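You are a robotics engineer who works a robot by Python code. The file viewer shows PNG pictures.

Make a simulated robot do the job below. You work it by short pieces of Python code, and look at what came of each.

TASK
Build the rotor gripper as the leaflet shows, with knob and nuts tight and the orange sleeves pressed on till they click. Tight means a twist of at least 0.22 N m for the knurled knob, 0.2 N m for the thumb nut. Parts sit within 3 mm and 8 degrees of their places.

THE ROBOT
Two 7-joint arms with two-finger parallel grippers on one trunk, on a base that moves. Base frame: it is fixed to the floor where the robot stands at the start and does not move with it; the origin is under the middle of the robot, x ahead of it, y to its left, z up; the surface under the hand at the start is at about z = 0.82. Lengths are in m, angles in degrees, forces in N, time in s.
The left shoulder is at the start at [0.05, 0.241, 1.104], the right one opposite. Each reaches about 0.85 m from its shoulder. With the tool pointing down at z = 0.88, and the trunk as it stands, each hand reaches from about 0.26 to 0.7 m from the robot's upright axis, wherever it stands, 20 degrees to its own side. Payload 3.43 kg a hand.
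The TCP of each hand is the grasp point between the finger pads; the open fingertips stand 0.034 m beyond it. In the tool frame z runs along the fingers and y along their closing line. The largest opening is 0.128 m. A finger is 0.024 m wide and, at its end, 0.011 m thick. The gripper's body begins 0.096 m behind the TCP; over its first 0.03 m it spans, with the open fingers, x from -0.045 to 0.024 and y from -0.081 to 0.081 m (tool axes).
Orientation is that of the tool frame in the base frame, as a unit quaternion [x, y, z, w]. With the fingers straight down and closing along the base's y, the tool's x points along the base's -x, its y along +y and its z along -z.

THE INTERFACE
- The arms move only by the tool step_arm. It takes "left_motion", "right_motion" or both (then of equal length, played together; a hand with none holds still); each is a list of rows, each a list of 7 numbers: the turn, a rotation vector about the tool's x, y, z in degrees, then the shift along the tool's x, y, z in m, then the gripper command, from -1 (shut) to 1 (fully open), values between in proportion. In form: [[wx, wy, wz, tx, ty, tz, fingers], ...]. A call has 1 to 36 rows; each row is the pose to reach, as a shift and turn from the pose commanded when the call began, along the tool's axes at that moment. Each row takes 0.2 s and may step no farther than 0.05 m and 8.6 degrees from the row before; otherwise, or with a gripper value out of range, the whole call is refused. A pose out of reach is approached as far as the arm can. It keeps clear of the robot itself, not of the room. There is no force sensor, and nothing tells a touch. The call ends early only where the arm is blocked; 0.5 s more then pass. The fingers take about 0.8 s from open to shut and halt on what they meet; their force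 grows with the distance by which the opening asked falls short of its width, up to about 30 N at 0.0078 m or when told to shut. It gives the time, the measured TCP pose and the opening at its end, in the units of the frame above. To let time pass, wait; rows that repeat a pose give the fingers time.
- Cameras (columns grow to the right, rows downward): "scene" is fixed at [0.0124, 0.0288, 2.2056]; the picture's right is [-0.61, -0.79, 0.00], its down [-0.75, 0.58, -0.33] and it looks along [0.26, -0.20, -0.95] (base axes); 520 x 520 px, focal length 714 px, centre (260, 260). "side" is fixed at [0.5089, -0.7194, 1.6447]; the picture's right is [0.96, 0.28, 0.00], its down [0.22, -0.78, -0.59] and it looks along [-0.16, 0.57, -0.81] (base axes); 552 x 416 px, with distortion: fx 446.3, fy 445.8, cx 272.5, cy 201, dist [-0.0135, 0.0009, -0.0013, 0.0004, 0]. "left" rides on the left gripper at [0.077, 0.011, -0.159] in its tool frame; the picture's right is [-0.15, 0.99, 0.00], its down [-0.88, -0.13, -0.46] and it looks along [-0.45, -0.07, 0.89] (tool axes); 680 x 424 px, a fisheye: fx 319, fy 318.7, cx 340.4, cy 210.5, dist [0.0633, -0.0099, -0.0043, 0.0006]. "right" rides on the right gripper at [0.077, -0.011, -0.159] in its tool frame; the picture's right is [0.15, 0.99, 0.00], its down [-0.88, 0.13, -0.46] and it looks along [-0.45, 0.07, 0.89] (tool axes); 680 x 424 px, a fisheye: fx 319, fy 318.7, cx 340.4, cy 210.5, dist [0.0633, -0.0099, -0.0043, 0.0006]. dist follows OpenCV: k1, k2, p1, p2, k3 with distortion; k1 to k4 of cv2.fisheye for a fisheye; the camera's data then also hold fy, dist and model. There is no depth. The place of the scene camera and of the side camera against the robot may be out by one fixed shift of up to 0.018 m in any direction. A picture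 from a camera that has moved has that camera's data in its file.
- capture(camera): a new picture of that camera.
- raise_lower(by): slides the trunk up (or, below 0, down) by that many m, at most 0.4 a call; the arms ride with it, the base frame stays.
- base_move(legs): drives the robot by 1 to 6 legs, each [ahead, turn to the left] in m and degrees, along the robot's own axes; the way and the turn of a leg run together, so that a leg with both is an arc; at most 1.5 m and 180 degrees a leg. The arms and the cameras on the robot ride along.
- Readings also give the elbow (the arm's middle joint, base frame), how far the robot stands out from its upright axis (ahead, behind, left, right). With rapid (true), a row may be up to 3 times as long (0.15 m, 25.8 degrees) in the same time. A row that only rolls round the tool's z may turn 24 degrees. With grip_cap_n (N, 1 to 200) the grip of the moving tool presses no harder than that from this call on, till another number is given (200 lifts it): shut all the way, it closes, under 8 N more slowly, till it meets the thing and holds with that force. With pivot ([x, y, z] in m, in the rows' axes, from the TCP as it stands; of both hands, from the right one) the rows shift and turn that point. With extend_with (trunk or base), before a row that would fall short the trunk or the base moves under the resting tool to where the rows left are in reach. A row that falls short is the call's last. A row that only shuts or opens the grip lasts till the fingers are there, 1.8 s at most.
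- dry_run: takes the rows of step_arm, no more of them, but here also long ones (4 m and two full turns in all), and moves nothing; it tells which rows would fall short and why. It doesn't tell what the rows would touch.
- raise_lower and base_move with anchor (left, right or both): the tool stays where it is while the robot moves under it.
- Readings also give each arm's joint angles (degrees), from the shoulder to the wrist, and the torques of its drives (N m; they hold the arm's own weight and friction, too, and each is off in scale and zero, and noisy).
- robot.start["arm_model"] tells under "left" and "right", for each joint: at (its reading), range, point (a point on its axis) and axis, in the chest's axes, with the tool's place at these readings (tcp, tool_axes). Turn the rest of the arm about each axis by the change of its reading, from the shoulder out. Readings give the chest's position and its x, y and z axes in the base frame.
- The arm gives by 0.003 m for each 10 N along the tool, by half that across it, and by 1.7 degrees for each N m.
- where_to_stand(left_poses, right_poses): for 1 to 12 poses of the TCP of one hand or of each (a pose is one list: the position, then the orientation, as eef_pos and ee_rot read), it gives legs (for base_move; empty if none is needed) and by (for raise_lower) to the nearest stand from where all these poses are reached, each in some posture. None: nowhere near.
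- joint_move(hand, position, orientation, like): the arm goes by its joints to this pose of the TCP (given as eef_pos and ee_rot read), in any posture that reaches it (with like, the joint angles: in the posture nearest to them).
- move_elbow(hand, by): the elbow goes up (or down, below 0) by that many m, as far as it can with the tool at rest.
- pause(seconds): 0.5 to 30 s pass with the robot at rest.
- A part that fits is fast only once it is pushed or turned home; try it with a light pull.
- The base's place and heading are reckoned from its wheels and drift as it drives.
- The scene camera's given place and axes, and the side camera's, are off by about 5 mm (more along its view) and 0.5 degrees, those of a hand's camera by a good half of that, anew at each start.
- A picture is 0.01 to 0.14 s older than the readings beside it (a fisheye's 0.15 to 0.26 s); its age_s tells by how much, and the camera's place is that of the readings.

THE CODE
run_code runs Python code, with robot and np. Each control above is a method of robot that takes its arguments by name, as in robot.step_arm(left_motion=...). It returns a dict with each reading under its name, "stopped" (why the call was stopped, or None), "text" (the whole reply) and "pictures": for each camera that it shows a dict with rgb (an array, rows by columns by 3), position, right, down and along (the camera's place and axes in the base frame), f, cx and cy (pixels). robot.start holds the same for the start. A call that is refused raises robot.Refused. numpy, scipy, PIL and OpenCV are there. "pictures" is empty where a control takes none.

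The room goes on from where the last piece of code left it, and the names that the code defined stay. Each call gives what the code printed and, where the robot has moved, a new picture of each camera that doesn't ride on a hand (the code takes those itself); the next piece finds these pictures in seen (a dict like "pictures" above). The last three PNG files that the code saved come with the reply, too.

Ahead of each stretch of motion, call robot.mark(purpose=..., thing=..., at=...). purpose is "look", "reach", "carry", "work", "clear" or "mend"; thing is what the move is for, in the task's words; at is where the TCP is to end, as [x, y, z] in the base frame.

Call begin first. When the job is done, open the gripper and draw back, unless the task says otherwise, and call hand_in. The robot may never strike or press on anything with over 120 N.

Request:
begin()

```text
The code runs in /workdir/runs/start0.
t: 0.0
left_eef_pos: [0.4409, -0.0091, 1.1416]
left_ee_rot: [0.0, 1.0, 0.0, 0.0]
left_opening: 0.1278
left_joint angles: [123.3, 3.4, -87.1, 63.7, -61.2, 108.1, -114.1]
left_joint torques: [13.02, 2.66, 4.57, -1.99, 0.01, -0.01, 0.03]
left_elbow: [0.3109, 0.2435, 1.2767]
right_eef_pos: [0.3003, -0.4091, 1.1737]
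right_ee_rot: [0.001, 1.0, 0.001, 0.001]
right_opening: 0.128
right_joint angles: [10.2, 126.0, 19.8, 98.3, -47.4, 110.4, -160.5]
right_joint torques: [5.09, 5.56, 3.42, -4.14, 0.09, 0.19, 0.04]
right_elbow: [0.0359, -0.4871, 1.2924]
trunk travel left (down, up): [-0.275, 0.126]
robot x, y, heading: [0.0016, -0.0014, -0.3]
stands out: [0.485, 0.28, 0.302, 0.559]
chest position: [0.0002, -0.0009, 1.1033]
chest axes: [[1.0, 0.0, 0.0], [0.0, 1.0, 0.0], [0.0, 0.0, 1.0]]
at 0 s; pictures: scene, side
```

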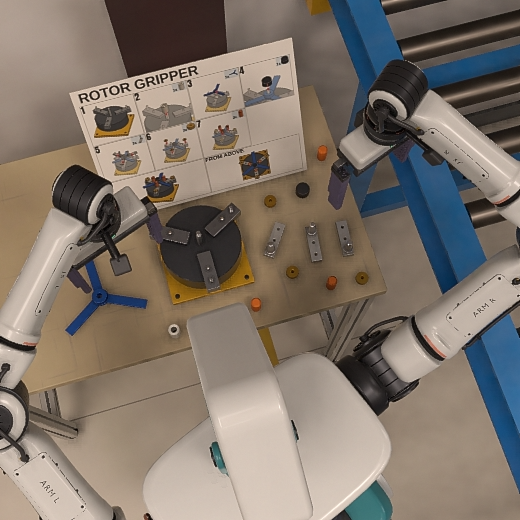

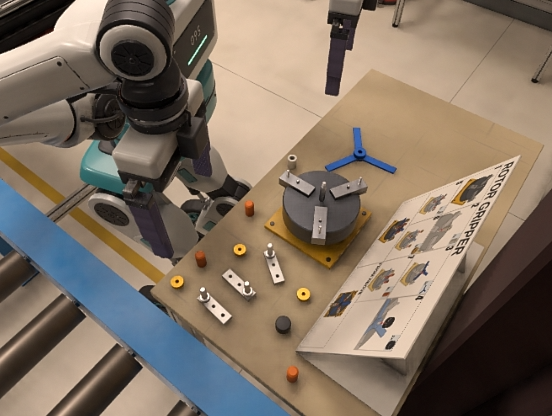

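```python
from PIL import Image
import cv2, json
print(robot.start.keys())
print(json.dumps(robot.start['arm_model'],default=lambda x:np.array(x).tolist()))
P={}
for c in ['scene','side','left','right']:
    r=robot.capture(camera=c)
    P[c]=r['pictures'][c]
    print(c,{k:(v if k!='rgb' else v.shape) for k,v in P[c].items()})
def save(name,img,box=None,s=1):
    if box is not None:
        img=img[box[1]:box[3],box[0]:box[2]]
    if s!=1: img=cv2.resize(img,None,fx=s,fy=s,interpolation=cv2.INTER_CUBIC)
    Image.fromarray(img).save(name)
save('a.png',P['scene']['rgb'],(60,30,320,220),5)
save('b.png',P['left']['rgb'],s=2)
save('c.png',P['right']['rgb'],s=2)
```

```text
dict_keys(['stopped', 'text', 't', 'left_eef_pos', 'left_ee_rot', 'left_opening', 'left_joint angles', 'left_joint torques', 'left_elbow', 'right_eef_pos', 'right_ee_rot', 'right_opening', 'right_joint angles', 'right_joint torques', 'right_elbow', 'trunk travel left (down, up)', 'robot x, y, heading', 'stands out', 'chest position', 'chest axes', 'pictures', 'arm_model'])
{"left": {"at": [123.32, 3.42, -87.06, 63.71, -61.2, 108.07, -114.1], "range": [[-66.0, 170.0], [-23.0, 147.0], [-147.0, 147.0], [2.0, 144.0], [-164.0, 164.0], [-115.0, 115.0], [-172.0, 172.0]], "point": [[0.05, 0.1767, 0.0], [0.05, 0.2411, 0.0], [0.1276, 0.2467, 0.051], [0.309, 0.2397, 0.1715], [0.3611, 0.1663, 0.2105], [0.4404, -0.0106, 0.2739], [0.4404, -0.0107, 0.2189]], "axis": [[0.0, -1.0, 0.0], [-0.5493, 0.0, 0.8356], [-0.8341, -0.0596, -0.5483], [0.5512, -0.0512, -0.8328], [-0.3888, 0.8674, -0.3106], [0.9125, 0.4091, 0.0002], [-0.0004, 0.0003, 1.0]], "slides": [false, false, false, false, false, false, false], "tcp": [0.4405, -0.0107, 0.0379], "tool_axes": [[-1.0, -0.0008, -0.0004], [-0.0008, 1.0, -0.0003], [0.0004, -0.0003, -1.0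]]}, "right": {"at": [10.22, 125.98, 19.75, 98.3, -47.37, 110.36, -160.48], "range": [[-66.0, 170.0], [-23.0, 147.0], [-147.0, 147.0], [2.0, 144.0], [-164.0, 164.0], [-115.0, 115.0], [-172.0, 172.0]], "point": [[0.05, -0.1768, 0.0], [0.05, -0.2412, 0.0], [0.0403, -0.3164, 0.0538], [0.0352, -0.488, 0.188], [0.1205, -0.4734, 0.2341], [0.3008, -0.4095, 0.3051], [0.3008, -0.4095, 0.2501]], "axis": [[0.0, -1.0, 0.0], [-0.9841, 0.0, -0.1774], [-0.1042, -0.8092, 0.5782], [-0.4677, 0.5529, 0.6896], [0.8836, 0.3133, 0.3481], [-0.3342, 0.9425, -0.0002], [0.0003, -0.0001, -1.0]], "slides": [false, false, false, false, false, false, false], "tcp": [0.3008, -0.4095, 0.0691], "tool_axes": [[-1.0, -0.0001, -0.0003], [-0.0001, 1.0, -0.0001], [0.0003, -0.0001, -1.0]]}}
scene {'position': array([0.0124, 0.0288, 2.2056]), 'right': array([-0.6092, -0.793 ,  0.    ]), 'down': array([-0.7498,  0.576 , -0.3256]), 'along': array([ 0.2582, -0.1983, -0.9455]), 'f': 714.3, 'cx': 260.0, 'cy': 260.0, 'age_s': 0.016, 'rgb': (520, 520, 3)}
side {'position': array([ 0.5089, -0.7194,  1.6447]), 'right': array([0.9605, 0.2782, 0.    ]), 'down': array([ 0.2245, -0.7751, -0.5906]), 'along': array([-0.1643,  0.5673, -0.807 ]), 'f': 446.3, 'cx': 272.5, 'cy': 201.0, 'fy': 445.8, 'dist': array([-0.0135,  0.0009, -0.0013,  0.0004,  0.    ]), 'model': 'radial', 'age_s': 0.035, 'rgb': (416, 552, 3)}
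left {'position': array([0.3631, 0.0021, 1.3006]), 'right': array([ 0.1451,  0.9894, -0.0013]), 'down': array([ 0.8807, -0.1286,  0.456 ]), 'along': array([ 0.4509, -0.0674, -0.89  ]), 'f': 319.0, 'cx': 340.4, 'cy': 210.5, 'fy': 318.7, 'dist': array([ 0.0633, -0.0099, -0.0043,  0.0006]), 'model': 'fisheye', 'age_s': 0.186, 'rgb': (424, 680, 3)}
right {'position': array([ 0.2235, -0.4206,  1.3329]), 'right': array([-0.1465,  0.9892,  0.    ]), 'down': array([0.8803, 0.1303, 0.456 ]), 'along': array([ 0.4512,  0.0668, -0.8899]), 'f': 319.0, 'cx': 340.4, 'cy': 210.5, 'fy': 318.7, 'dist': array([ 0.0633, -0.0099, -0.0043,  0.0006]), 'model': 'fisheye', 'age_s': 0.214, 'rgb': (424, 680, 3)}
at 0 s; pictures: a.png, b.png, c.png
```

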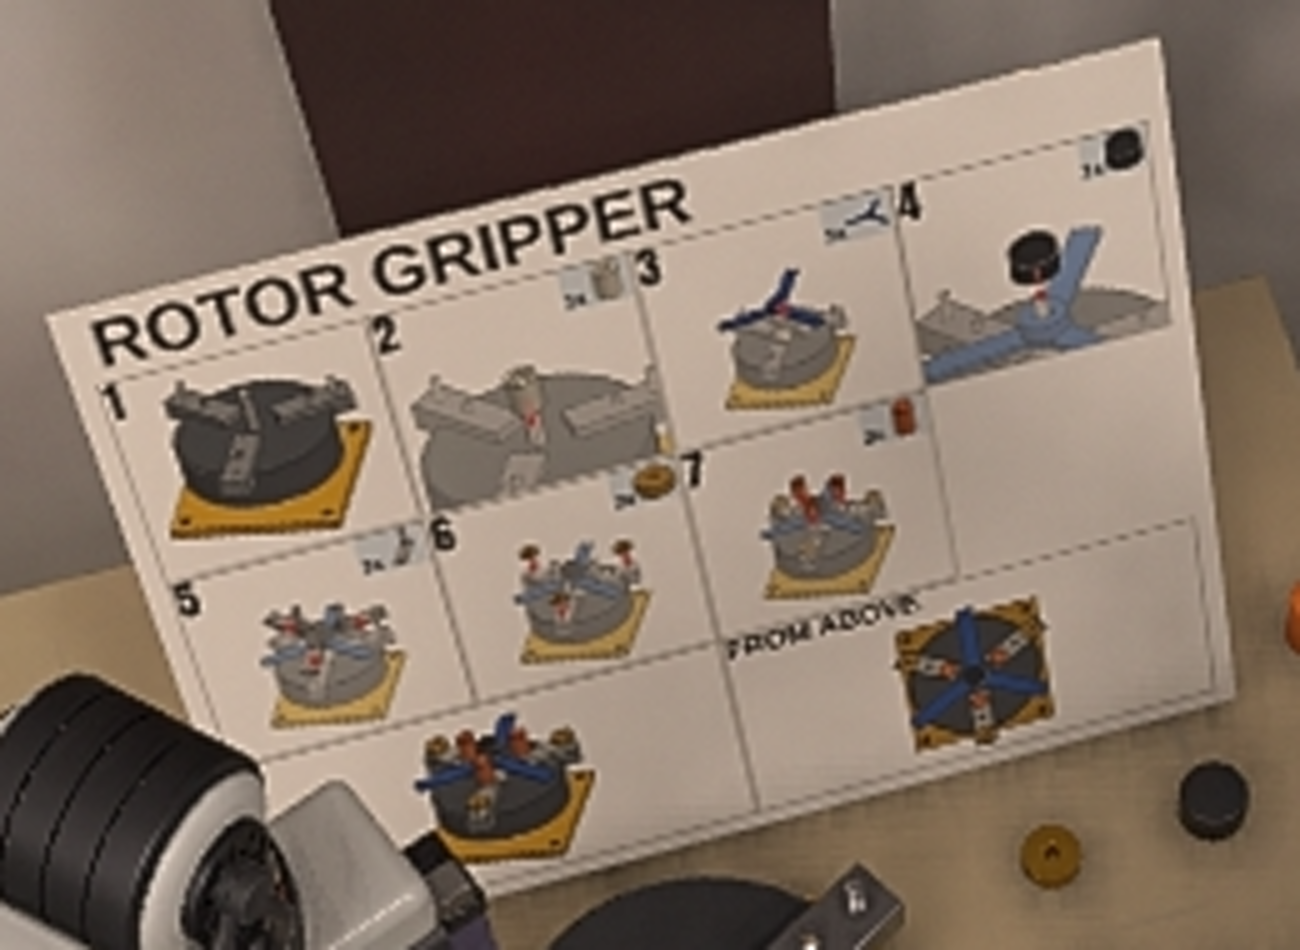

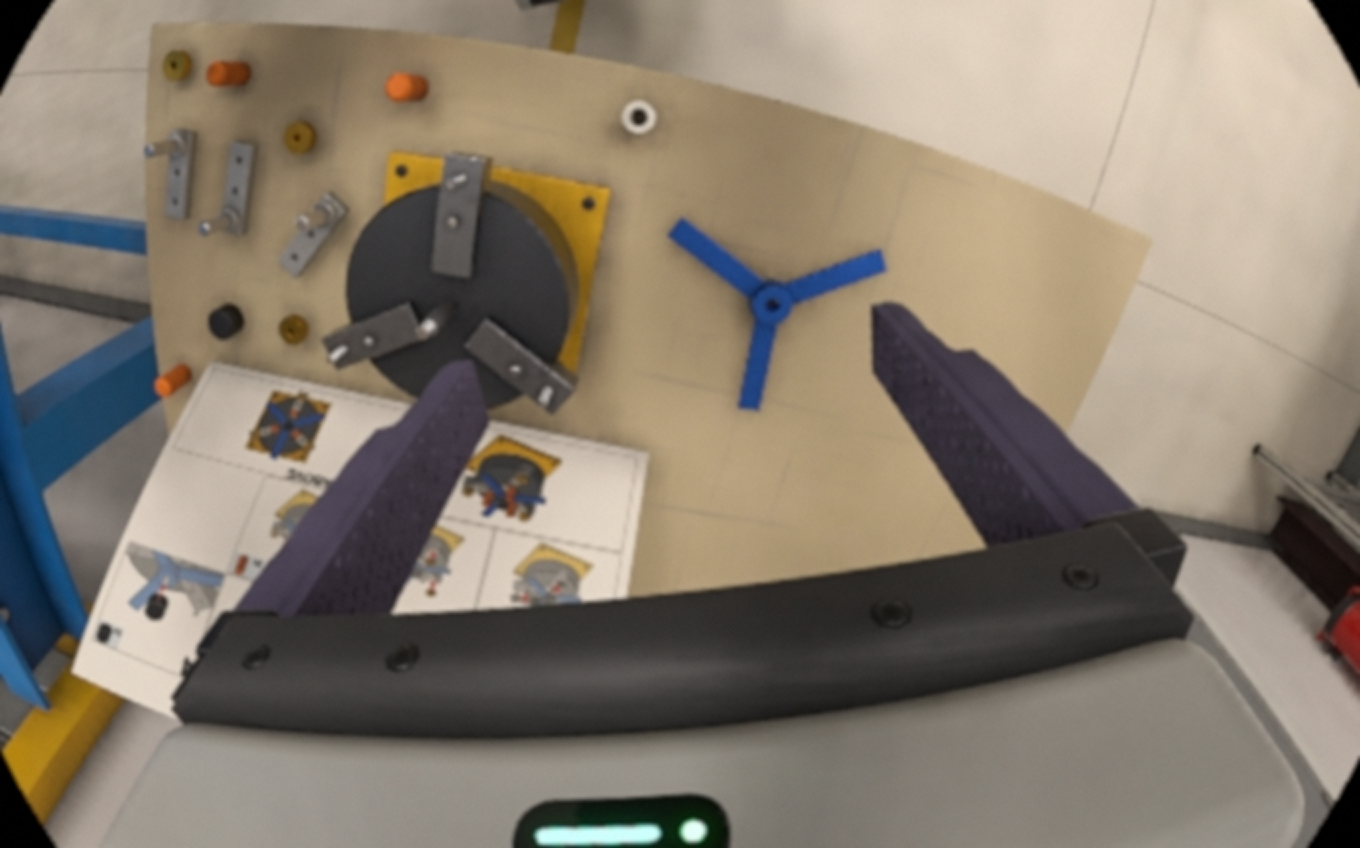

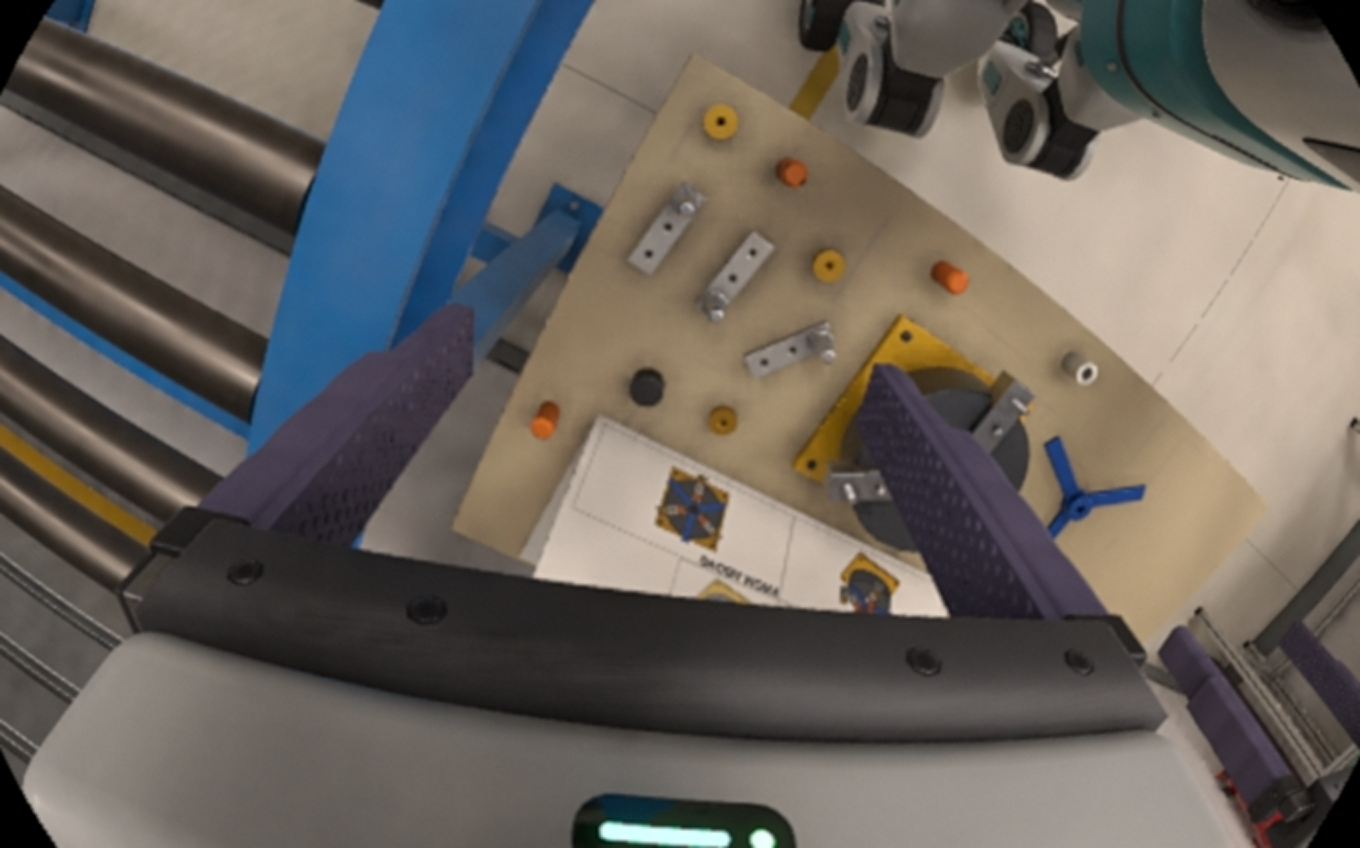

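```python
def cap(c,n=1):
    ims=[]
    for i in range(n):
        p=robot.capture(camera=c)['pictures'][c]
        ims.append(p['rgb'].astype(np.float32))
    p=dict(p); p['rgb']=np.clip(np.mean(ims,0)+.5,0,255).astype(np.uint8)
    p['f32']=np.mean(ims,0)
    return p
for c in ['scene','side','left','right']:
    P[c]=cap(c,8)
def save(name,img,box=None,s=1):
    if box is not None:
        img=img[box[1]:box[3],box[0]:box[2]]
    if s!=1: img=cv2.resize(img,None,fx=s,fy=s,interpolation=cv2.INTER_LANCZOS4)
    Image.fromarray(img).save(name)
save('a.png',P['scene']['rgb'],(75,65,205,210),8)
save('b.png',P['scene']['rgb'],(185,45,315,190),8)
save('c.png',P['side']['rgb'],(160,115,410,390),4)
```

```text
at 0 s; pictures: a.png, b.png, c.png
```

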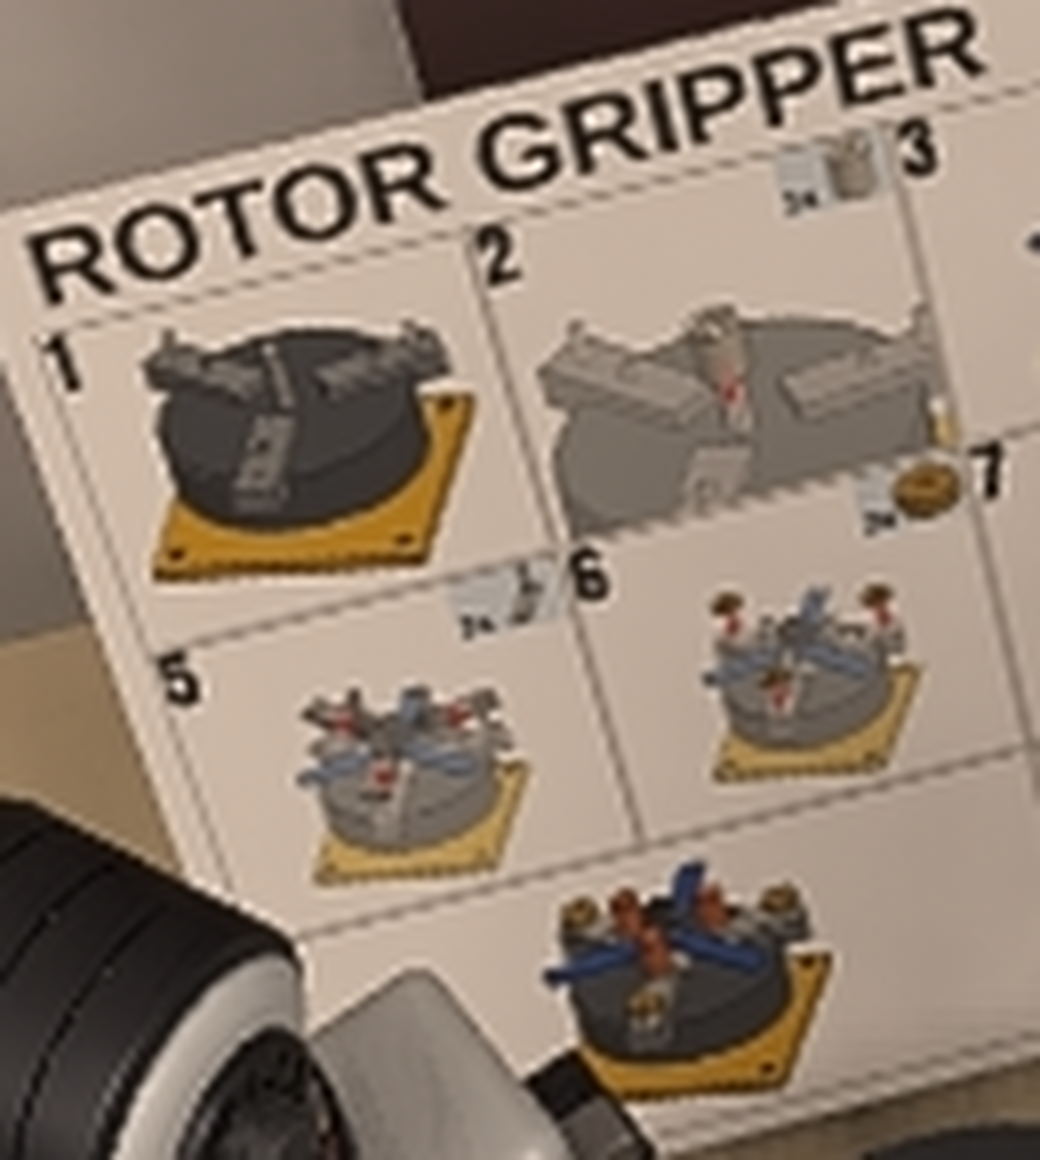

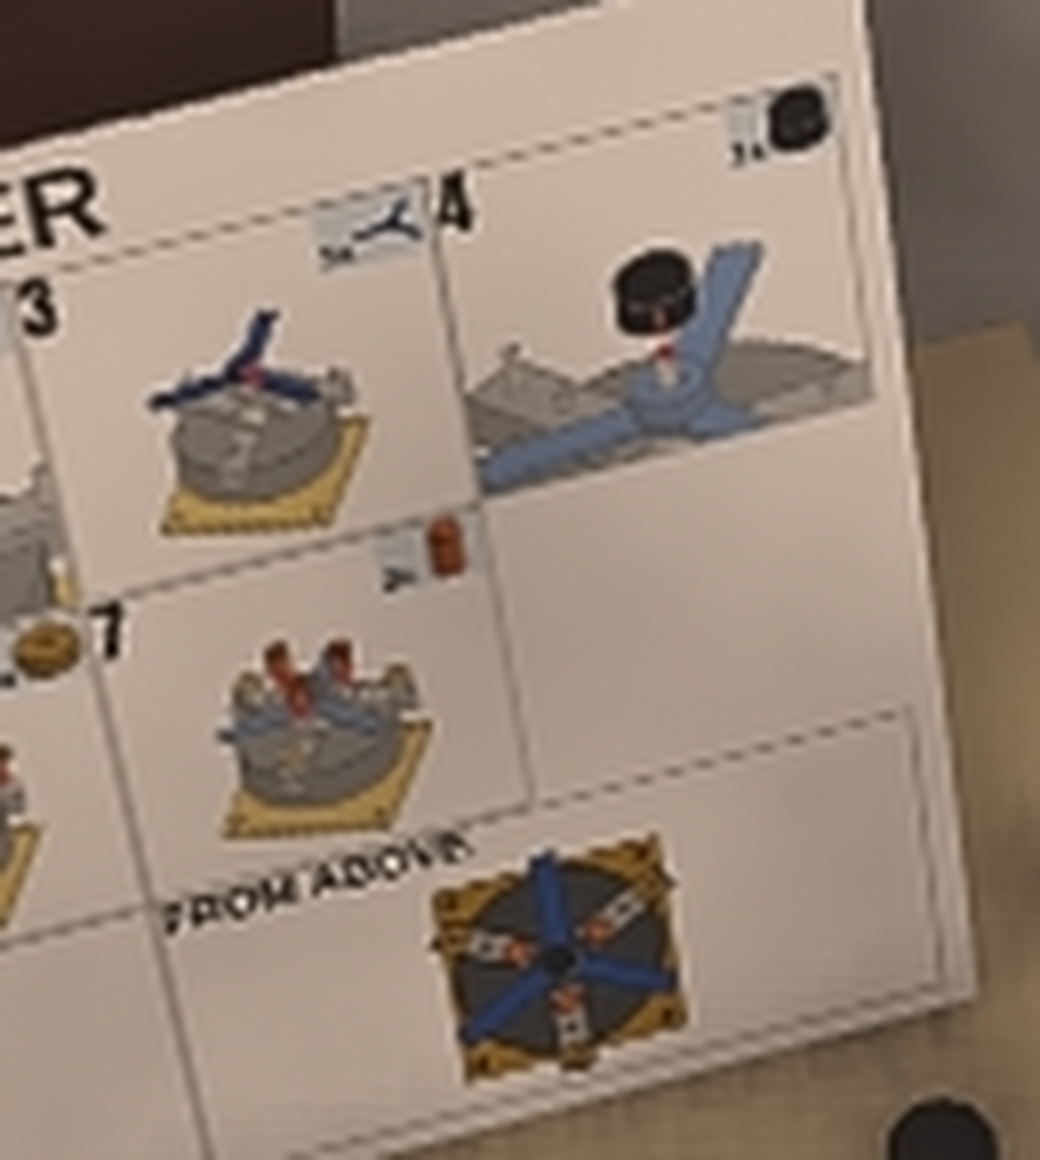

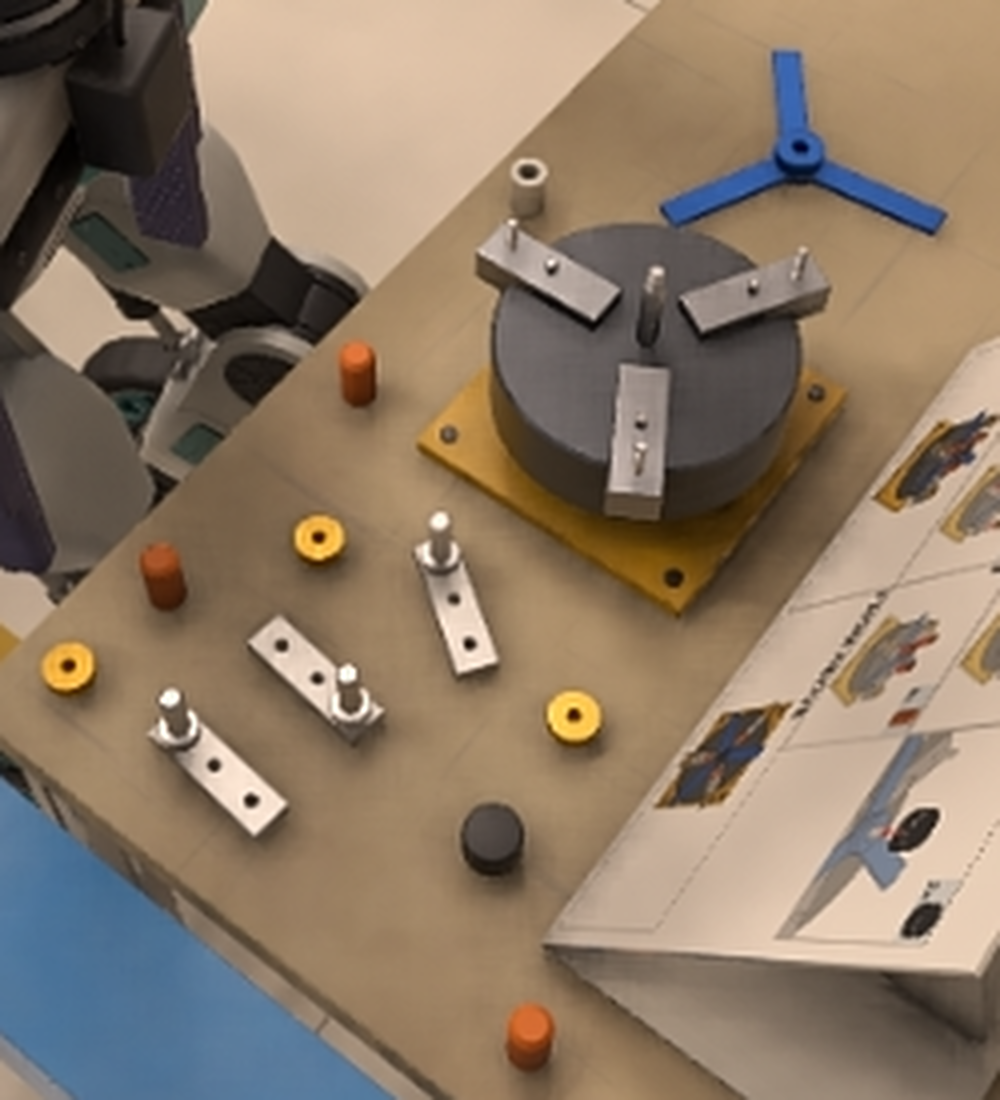

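```python
from scipy.spatial.transform import Rotation as Rot
from scipy.optimize import least_squares
def camR(p):
    M=np.array([p['right'],p['down'],p['along']],float).T
    U,S,Vt=np.linalg.svd(M); return U@Vt
def proj(p,X):
    X=np.atleast_2d(np.array(X,float))
    Xc=(X-p['position'])@camR(p)
    fx=p['f'];fy=p.get('fy',fx)
    m=p.get('model',None)
    if m=='fisheye':
        r=np.hypot(Xc[:,0],Xc[:,1]); th=np.arctan2(r,Xc[:,2]); k=p['dist']
        td=th*(1+k[0]*th**2+k[1]*th**4+k[2]*th**6+k[3]*th**8)
        s=td/np.maximum(r,1e-12); x=Xc[:,0]*s;y=Xc[:,1]*s
    else:
        x=Xc[:,0]/Xc[:,2];y=Xc[:,1]/Xc[:,2]
        if m=='radial':
            k1,k2,p1,p2,k3=p['dist']; r2=x*x+y*y; d=1+k1*r2+k2*r2**2+k3*r2**3
            x,y=x*d+2*p1*x*y+p2*(r2+2*x*x), y*d+p1*(r2+2*y*y)+2*p2*x*y
    return np.stack([fx*x+p['cx'],fy*y+p['cy']],1)
def ray(p,uv):
    uv=np.atleast_2d(np.array(uv,float))
    fx=p['f'];fy=p.get('fy',fx);m=p.get('model',None)
    x=(uv[:,0]-p['cx'])/fx;y=(uv[:,1]-p['cy'])/fy
    if m=='fisheye':
        td=np.hypot(x,y);th=td.copy();k=p['dist']
        for i in range(20): th=td/(1+k[0]*th**2+k[1]*th**4+k[2]*th**6+k[3]*th**8)
        s=np.sin(th)/np.maximum(td,1e-12); d=np.stack([x*s,y*s,np.cos(th)],1)
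    else:
        if m=='radial':
            k1,k2,p1,p2,k3=p['dist'];x0,y0=x.copy(),y.copy()
            for i in range(10):
                r2=x*x+y*y; dd=1+k1*r2+k2*r2**2+k3*r2**3
                x,y=(x0-(2*p1*x*y+p2*(r2+2*x*x)))/dd,(y0-(p1*(r2+2*y*y)+2*p2*x*y))/dd
        d=np.stack([x,y,np.ones_like(x)],1); d/=np.linalg.norm(d,axis=1)[:,None]
    return d@camR(p).T
def onz(p,uv,z):
    d=ray(p,uv); t=(z-p['position'][2])/d[:,2]
    return np.squeeze(p['position']+d*t[:,None])
def tri(obs):
    A=np.zeros((3,3));b=np.zeros(3)
    for p,uv in obs:
        d=ray(p,uv)[0];M=np.eye(3)-np.outer(d,d);A+=M;b+=M@p['position']
    X=np.linalg.solve(A,b)
    return X,[np.round(proj(p,X)[0]-uv,1) for p,uv in obs]
def zoom(name,p,box,s,grid=10,pts=None,gain=1.0):
    img=p['rgb'][box[1]:box[3],box[0]:box[2]]
    img=np.clip(img.astype(float)*gain,0,255).astype(np.uint8)
    img=cv2.resize(img,None,fx=s,fy=s,interpolation=cv2.INTER_CUBIC).copy()
    if grid:
        for u in range((box[0]//grid+1)*grid,box[2],grid):
            x=int((u-box[0]+.5)*s); cv2.line(img,(x,0),(x,8),(255,0,0),1); cv2.putText(img,str(u),(x-12,20),0,.4,(255,0,0),1)
        for v in range((box[1]//grid+1)*grid,box[3],grid):
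            y=int((v-box[1]+.5)*s); cv2.line(img,(0,y),(8,y),(255,0,0),1); cv2.putText(img,str(v),(10,y+4),0,.4,(255,0,0),1)
    if pts is not None:
        for u,v in pts:
            cv2.circle(img,(int(round((u-box[0]+.5)*s-.5)),int(round((v-box[1]+.5)*s-.5))),1,(0,255,0),-1)
    if name: Image.fromarray(img).save(name)
    return img
np.set_printoptions(precision=4,suppress=True,linewidth=150)
zoom('a.png',P['left'],(60,10,340,220),5)
zoom('b.png',P['right'],(250,40,590,290),4)
zoom('c.png',P['scene'],(140,130,390,350),5)
```

```text
at 0 s; pictures: a.png, b.png, c.png
```

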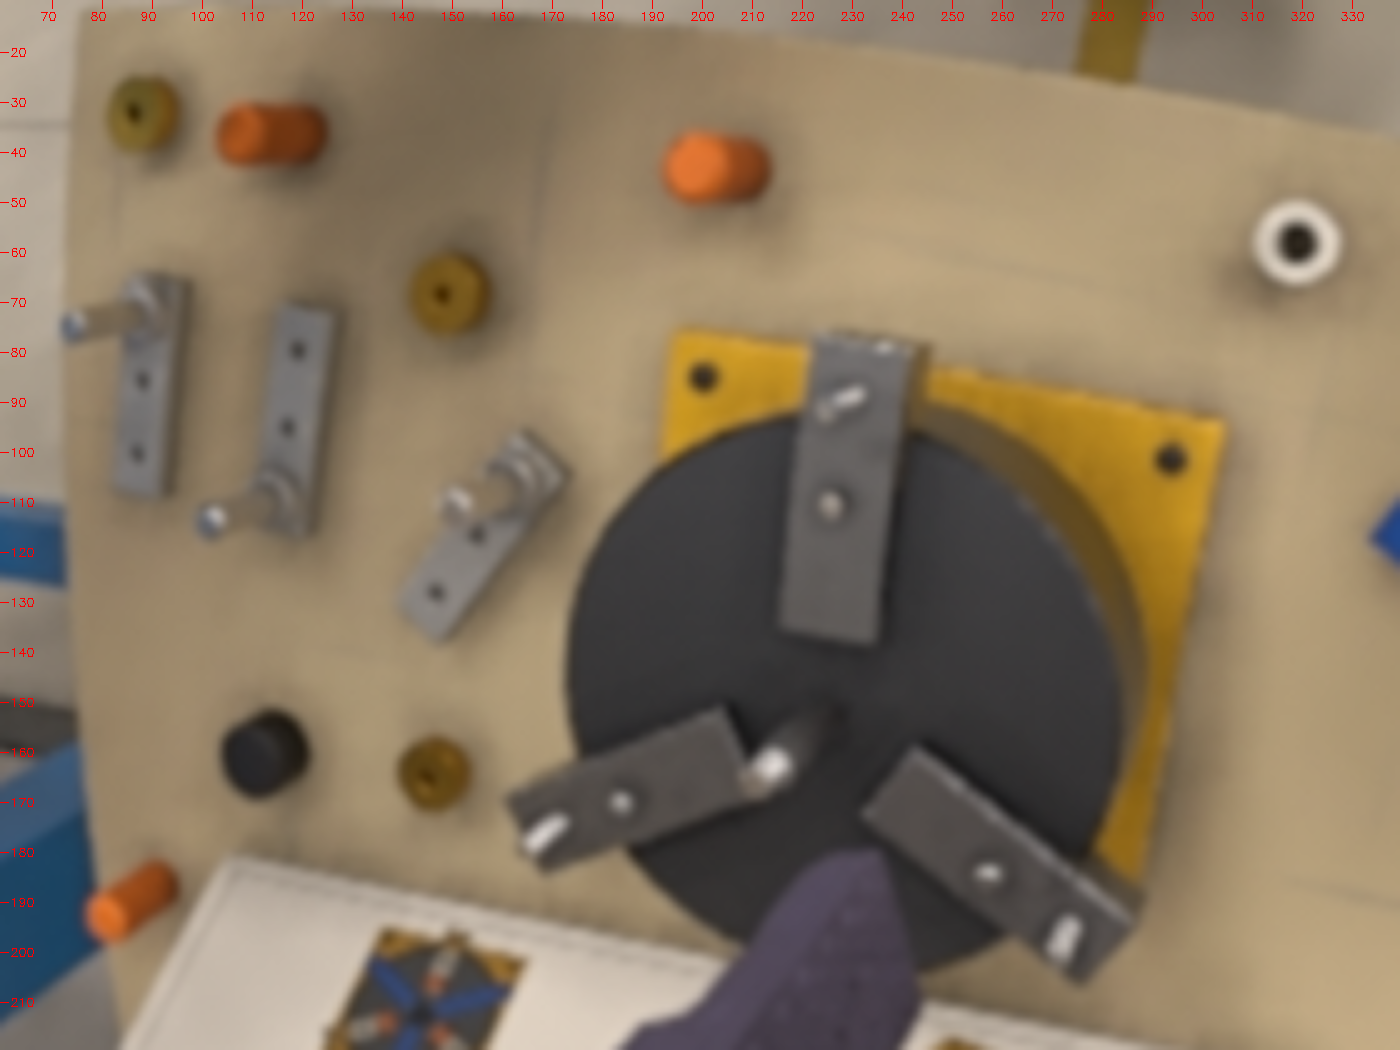

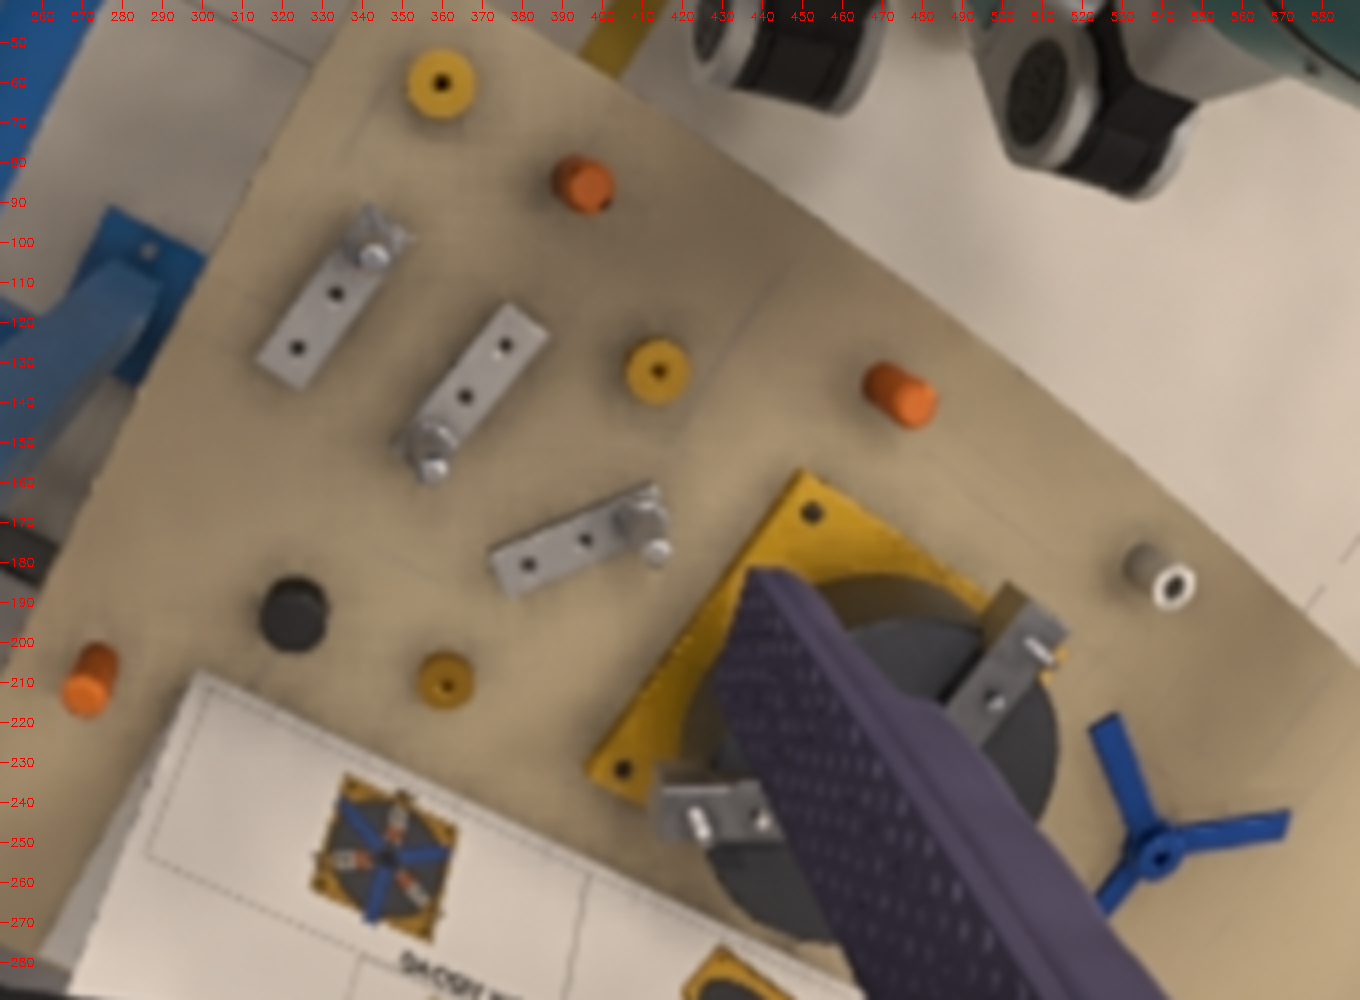

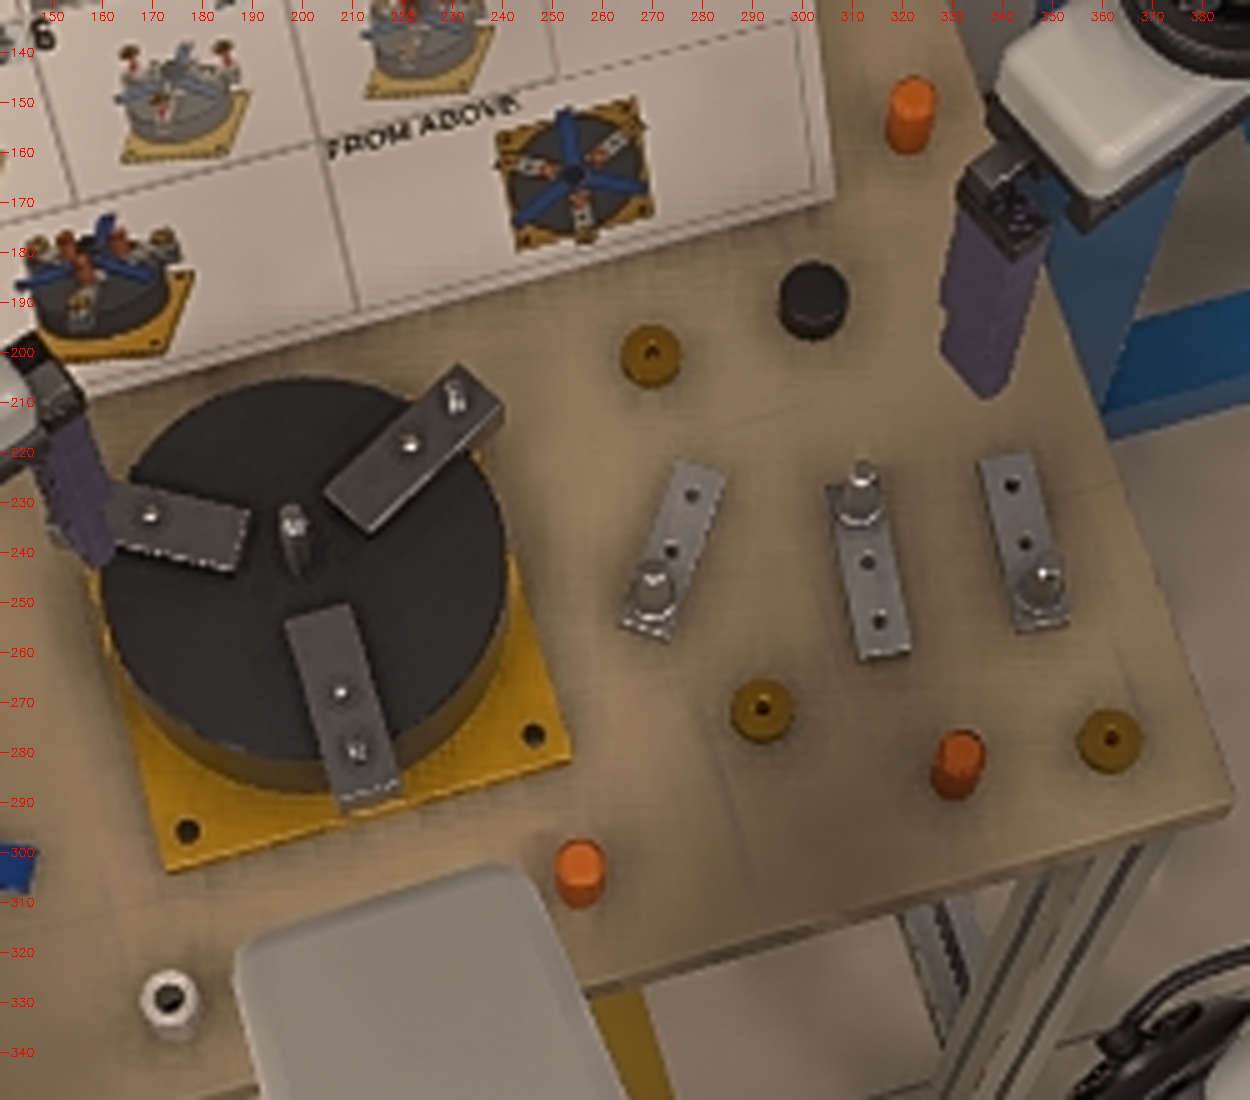

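```python
def unz(d,b,s): return {k:np.array([b[0]+(v[0]+.5)/s-.5,b[1]+(v[1]+.5)/s-.5]) for k,v in d.items()}
O={}
O['left']=unz(dict(nA=(134,112),nB=(442,294),nC=(427,776),j1m=(142,380),j1e=(138,453),j1t=(74,326),j2e=(298,349),j2m=(288,427),j2t=(212,520),j3m=(477,535),j3e=(436,592),j3t=(456,502),B1=(704,377),B2=(1171,459),sp=(1297,242),p1=(831,505),p2=(621,802),p3=(989,872),S1=(242,135),S2=(697,167),S3=(107,918),kn=(252,760)),(60,10),5)
O['left']['ro']=np.array([386.2,151.8])
O['right']=unz(dict(nA=(442,83),nB=(659,371),nC=(447,685),j1m=(336,293),j1e=(298,348),j1t=(374,256),j2e=(506,345),j2m=(466,396),j2t=(434,467),j3m=(586,540),j3e=(529,565),j3t=(657,551),B1=(812,513),B3=(624,769),sp=(1174,587),ro=(1160,858),p1=(995,700),p2=(762,819),S1=(590,188),S2=(914,405),S3=(86,695),kn=(294,621)),(250,40),4)
O['scene']=unz(dict(nA=(1111,738),nB=(763,708),nC=(653,352),j1m=(1025,544),j1e=(1012,485),j2m=(868,562),j2e=(880,621),j3m=(671,551),j3e=(692,495),B1=(534,735),B2=(188,831),sp=(170,997),p1=(341,692),p2=(410,444),p3=(151,515),S1=(962,752),S2=(580,862),S3=(913,97),kn=(814,293)),(140,130),5)
O['scene']['ro']=np.array([100.5,296.5])
O['side']=unz(dict(nA=(68,665),nB=(318,537),nC=(574,715),j1m=(214,765),j1e=(251,800),j1t=(171,697),j2e=(282,645),j2m=(317,678),j2t=(348,672),j3m=(454,598),j3e=(470,644),j3t=(440,521),B1=(448,434),B3=(674,578),B4=(816,393),sp=(528,171),ro=(801,148),p1=(551,265),p2=(641,424),p3=(753,287),S1=(160,557),S2=(357,355),S3=(531,1020),kn=(493,830)),(160,115),4)
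def darkc(p,uv,r=2.5):
    g=p['f32'].sum(2); uv=np.array(uv,float)
    for it in range(5):
        u0,v0=np.round(uv).astype(int); R=int(r+2)
        U,V=np.meshgrid(np.arange(u0-R,u0+R+1),np.arange(v0-R,v0+R+1))
        d=np.hypot(U-uv[0],V-uv[1]); pa=g[V,U]
        bg=np.median(pa[(d>r-.3)&(d<r+1)])
        w=np.clip(bg-pa,0,None)*np.clip(r+.5-d,0,1); w=np.clip(w-.2*w.max(),0,None)
        uv=np.array([(w*U).sum(),(w*V).sum()])/w.sum()
    return uv
for c in O:
    for k in O[c]:
        if k[0] in 'nB' or k in('sp','ro') or (k[0]=='j' and k[2]!='t'):
            n=darkc(P[c],O[c][k],3.5 if k[0]=='B' or k=='sp' else 2.5)
            if np.linalg.norm(n-O[c][k])>.7: print(c,k,n-O[c][k])
            O[c][k]=n
def adj(p,x):
    q=dict(p); R=Rot.from_rotvec(x[3:6]).as_matrix()@camR(p)
    q['position']=p['position']+x[:3]; q['right'],q['down'],q['along']=R.T; return q
cams=['left','right','scene','side']
names=sorted({k for c in O for k in O[c] if sum(k in O[d] for d in O)>1})
X0=np.array([tri([(P[c],O[c][k]) for c in cams if k in O[c]])[0] for k in names])
def res(x):
    r=[];X=x[24:].reshape(-1,3)
    for i,c in enumerate(cams):
        q=adj(P[c],x[6*i:6*i+6])
        for j,k in enumerate(names):
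            if k in O[c]:
                s=0.7 if (k[0] in 'Spk' or k[-1]=='t') else .2
                r+=list((proj(q,X[j])[0]-O[c][k])/s)
        sp,sr=(.002,np.radians(.25)) if i<2 else (.012,np.radians(.5))
        r+=list(x[6*i:6*i+3]/sp)+list(x[6*i+3:6*i+6]/sr)
    return np.array(r)
sol=least_squares(res,np.r_[np.zeros(24),X0.ravel()],loss='soft_l1',x_scale=.001)
print(sol.cost,len(sol.fun))
for i,c in enumerate(cams): print(c,sol.x[6*i:6*i+3]*1000,np.degrees(sol.x[6*i+3:6*i+6]))
Q={c:adj(P[c],sol.x[6*i:6*i+6]) for i,c in enumerate(cams)}
CX={c:sol.x[6*i:6*i+6] for i,c in enumerate(cams)}
W=dict(zip(names,sol.x[24:].reshape(-1,3)))
for k in names: print(k,W[k],[np.round(proj(Q[c],W[k])[0]-O[c][k],1).tolist() for c in cams if k in O[c]])
```

```text
scene ro [-1.9247 -1.2812]
16.2545186003087 200
left [-0.0768 -0.5542  0.2659] [ 0.1533 -0.3631  0.1706]
right [ 0.0437  0.2797 -0.48  ] [-0.1381  0.1972 -0.03  ]
scene [ 2.1997  8.8436 10.9016] [ 0.0267  0.5831 -0.1001]
side [-0.9752  2.1718 -0.7553] [-0.0767 -0.2798 -0.2672]
B1 [ 0.3654 -0.208   0.8347] [[-0.0, -0.0], [-0.0, 0.0], [0.1, 0.0], [0.2, -0.0]]
B2 [ 0.4178 -0.0736  0.8345] [[0.0, -0.0], [0.0, -0.1]]
B3 [ 0.4999 -0.2598  0.8344] [[-0.0, -0.0], [0.0, -0.0]]
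S1 [ 0.2502 -0.3336  0.8572] [[-0.4, -0.2], [0.1, 0.1], [-0.5, 0.2], [-0.1, 0.5]]
S2 [ 0.3068 -0.1861  0.8564] [[-0.2, 0.1], [0.2, -0.0], [-0.2, 0.2], [-0.1, 0.3]]
S3 [ 0.4852 -0.5013  0.8591] [[-0.1, -0.2], [0.0, 0.6], [0.0, 0.4], [-0.0, 0.2]]
j1e [ 0.3313 -0.4315  0.8319] [[-0.0, 0.1], [0.1, -0.2], [0.0, -0.0], [0.0, 0.0]]
j1m [ 0.3079 -0.4196  0.8318] [[0.1, -0.0], [-0.1, 0.0], [0.1, -0.0], [0.0, -0.1]]
j1t [ 0.2865 -0.408   0.8705] [[-0.1, -0.4], [0.0, 0.4], [-0.1, 0.1]]
j2e [ 0.3182 -0.3504  0.8316] [[0.1, -0.1], [-0.0, 0.1], [0.1, -0.1], [-0.1, -0.0]]
j2m [ 0.3413 -0.3627  0.8321] [[0.0, -0.2], [-0.0, 0.0], [-0.0, -0.2], [-0.0, 0.0]]
j2t [ 0.3621 -0.3733  0.8701] [[-0.1, -0.3], [0.3, 0.5], [-0.3, 0.5]]
j3e [ 0.4088 -0.3234  0.8318] [[0.0, 0.0], [0.0, -0.1], [0.1, -0.1], [0.0, -0.0]]
j3m [ 0.3941 -0.3013  0.8319] [[0.0, 0.1], [0.1, 0.1], [0.1, 0.1], [-0.0, 0.0]]
j3t [ 0.381  -0.281   0.8698] [[-0.0, 0.3], [0.2, -0.2], [-0.1, 0.1]]
kn [ 0.4462 -0.4177  0.8405] [[-0.2, -0.1], [0.1, 0.3], [-0.1, 0.3], [-0.1, 0.3]]
nA [ 0.2214 -0.392   0.8357] [[-0.1, 0.2], [0.1, -0.2], [-0.1, 0.0], [-0.0, 0.1]]
nB [ 0.3174 -0.2881  0.8356] [[0.0, -0.1], [-0.0, 0.1], [0.0, -0.1], [0.0, 0.0]]
nC [ 0.4683 -0.3483  0.8361] [[0.0, 0.4], [-0.2, -0.1], [-0.1, 0.2], [-0.1, -0.1]]
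p1 [ 0.4023 -0.1449  0.9194] [[-0.0, -0.4], [-0.2, 0.2], [-0.1, -0.1], [0.1, -0.1]]
p2 [ 0.4679 -0.2267  0.9189] [[0.1, -0.1], [-0.8, -0.0], [0.0, -0.0], [0.1, -0.9]]
p3 [ 0.5055 -0.1291  0.9177] [[-0.1, 0.1], [-0.1, 0.2], [-0.0, 0.0]]
ro [0.5133 0.0507 0.8376] [[-0.0, 0.2], [0.1, -0.1], [-0.0, 0.0], [-0.0, 0.1]]
sp [ 0.3621 -0.0264  0.8512] [[-0.1, -0.1], [-0.1, -0.0], [-0.3, 0.0], [0.1, -0.1]]
at 0 s; pictures: none, as the robot has not moved
```

```python
zoom('a.png',P['side'],(260,145,380,275),9)
zoom('b.png',P['side'],(165,190,325,390),6)
zoom('c.png',P['side'],(0,0,552,416),2.5,grid=20)
```

```text
at 0 s; pictures: a.png, b.png, c.png
```

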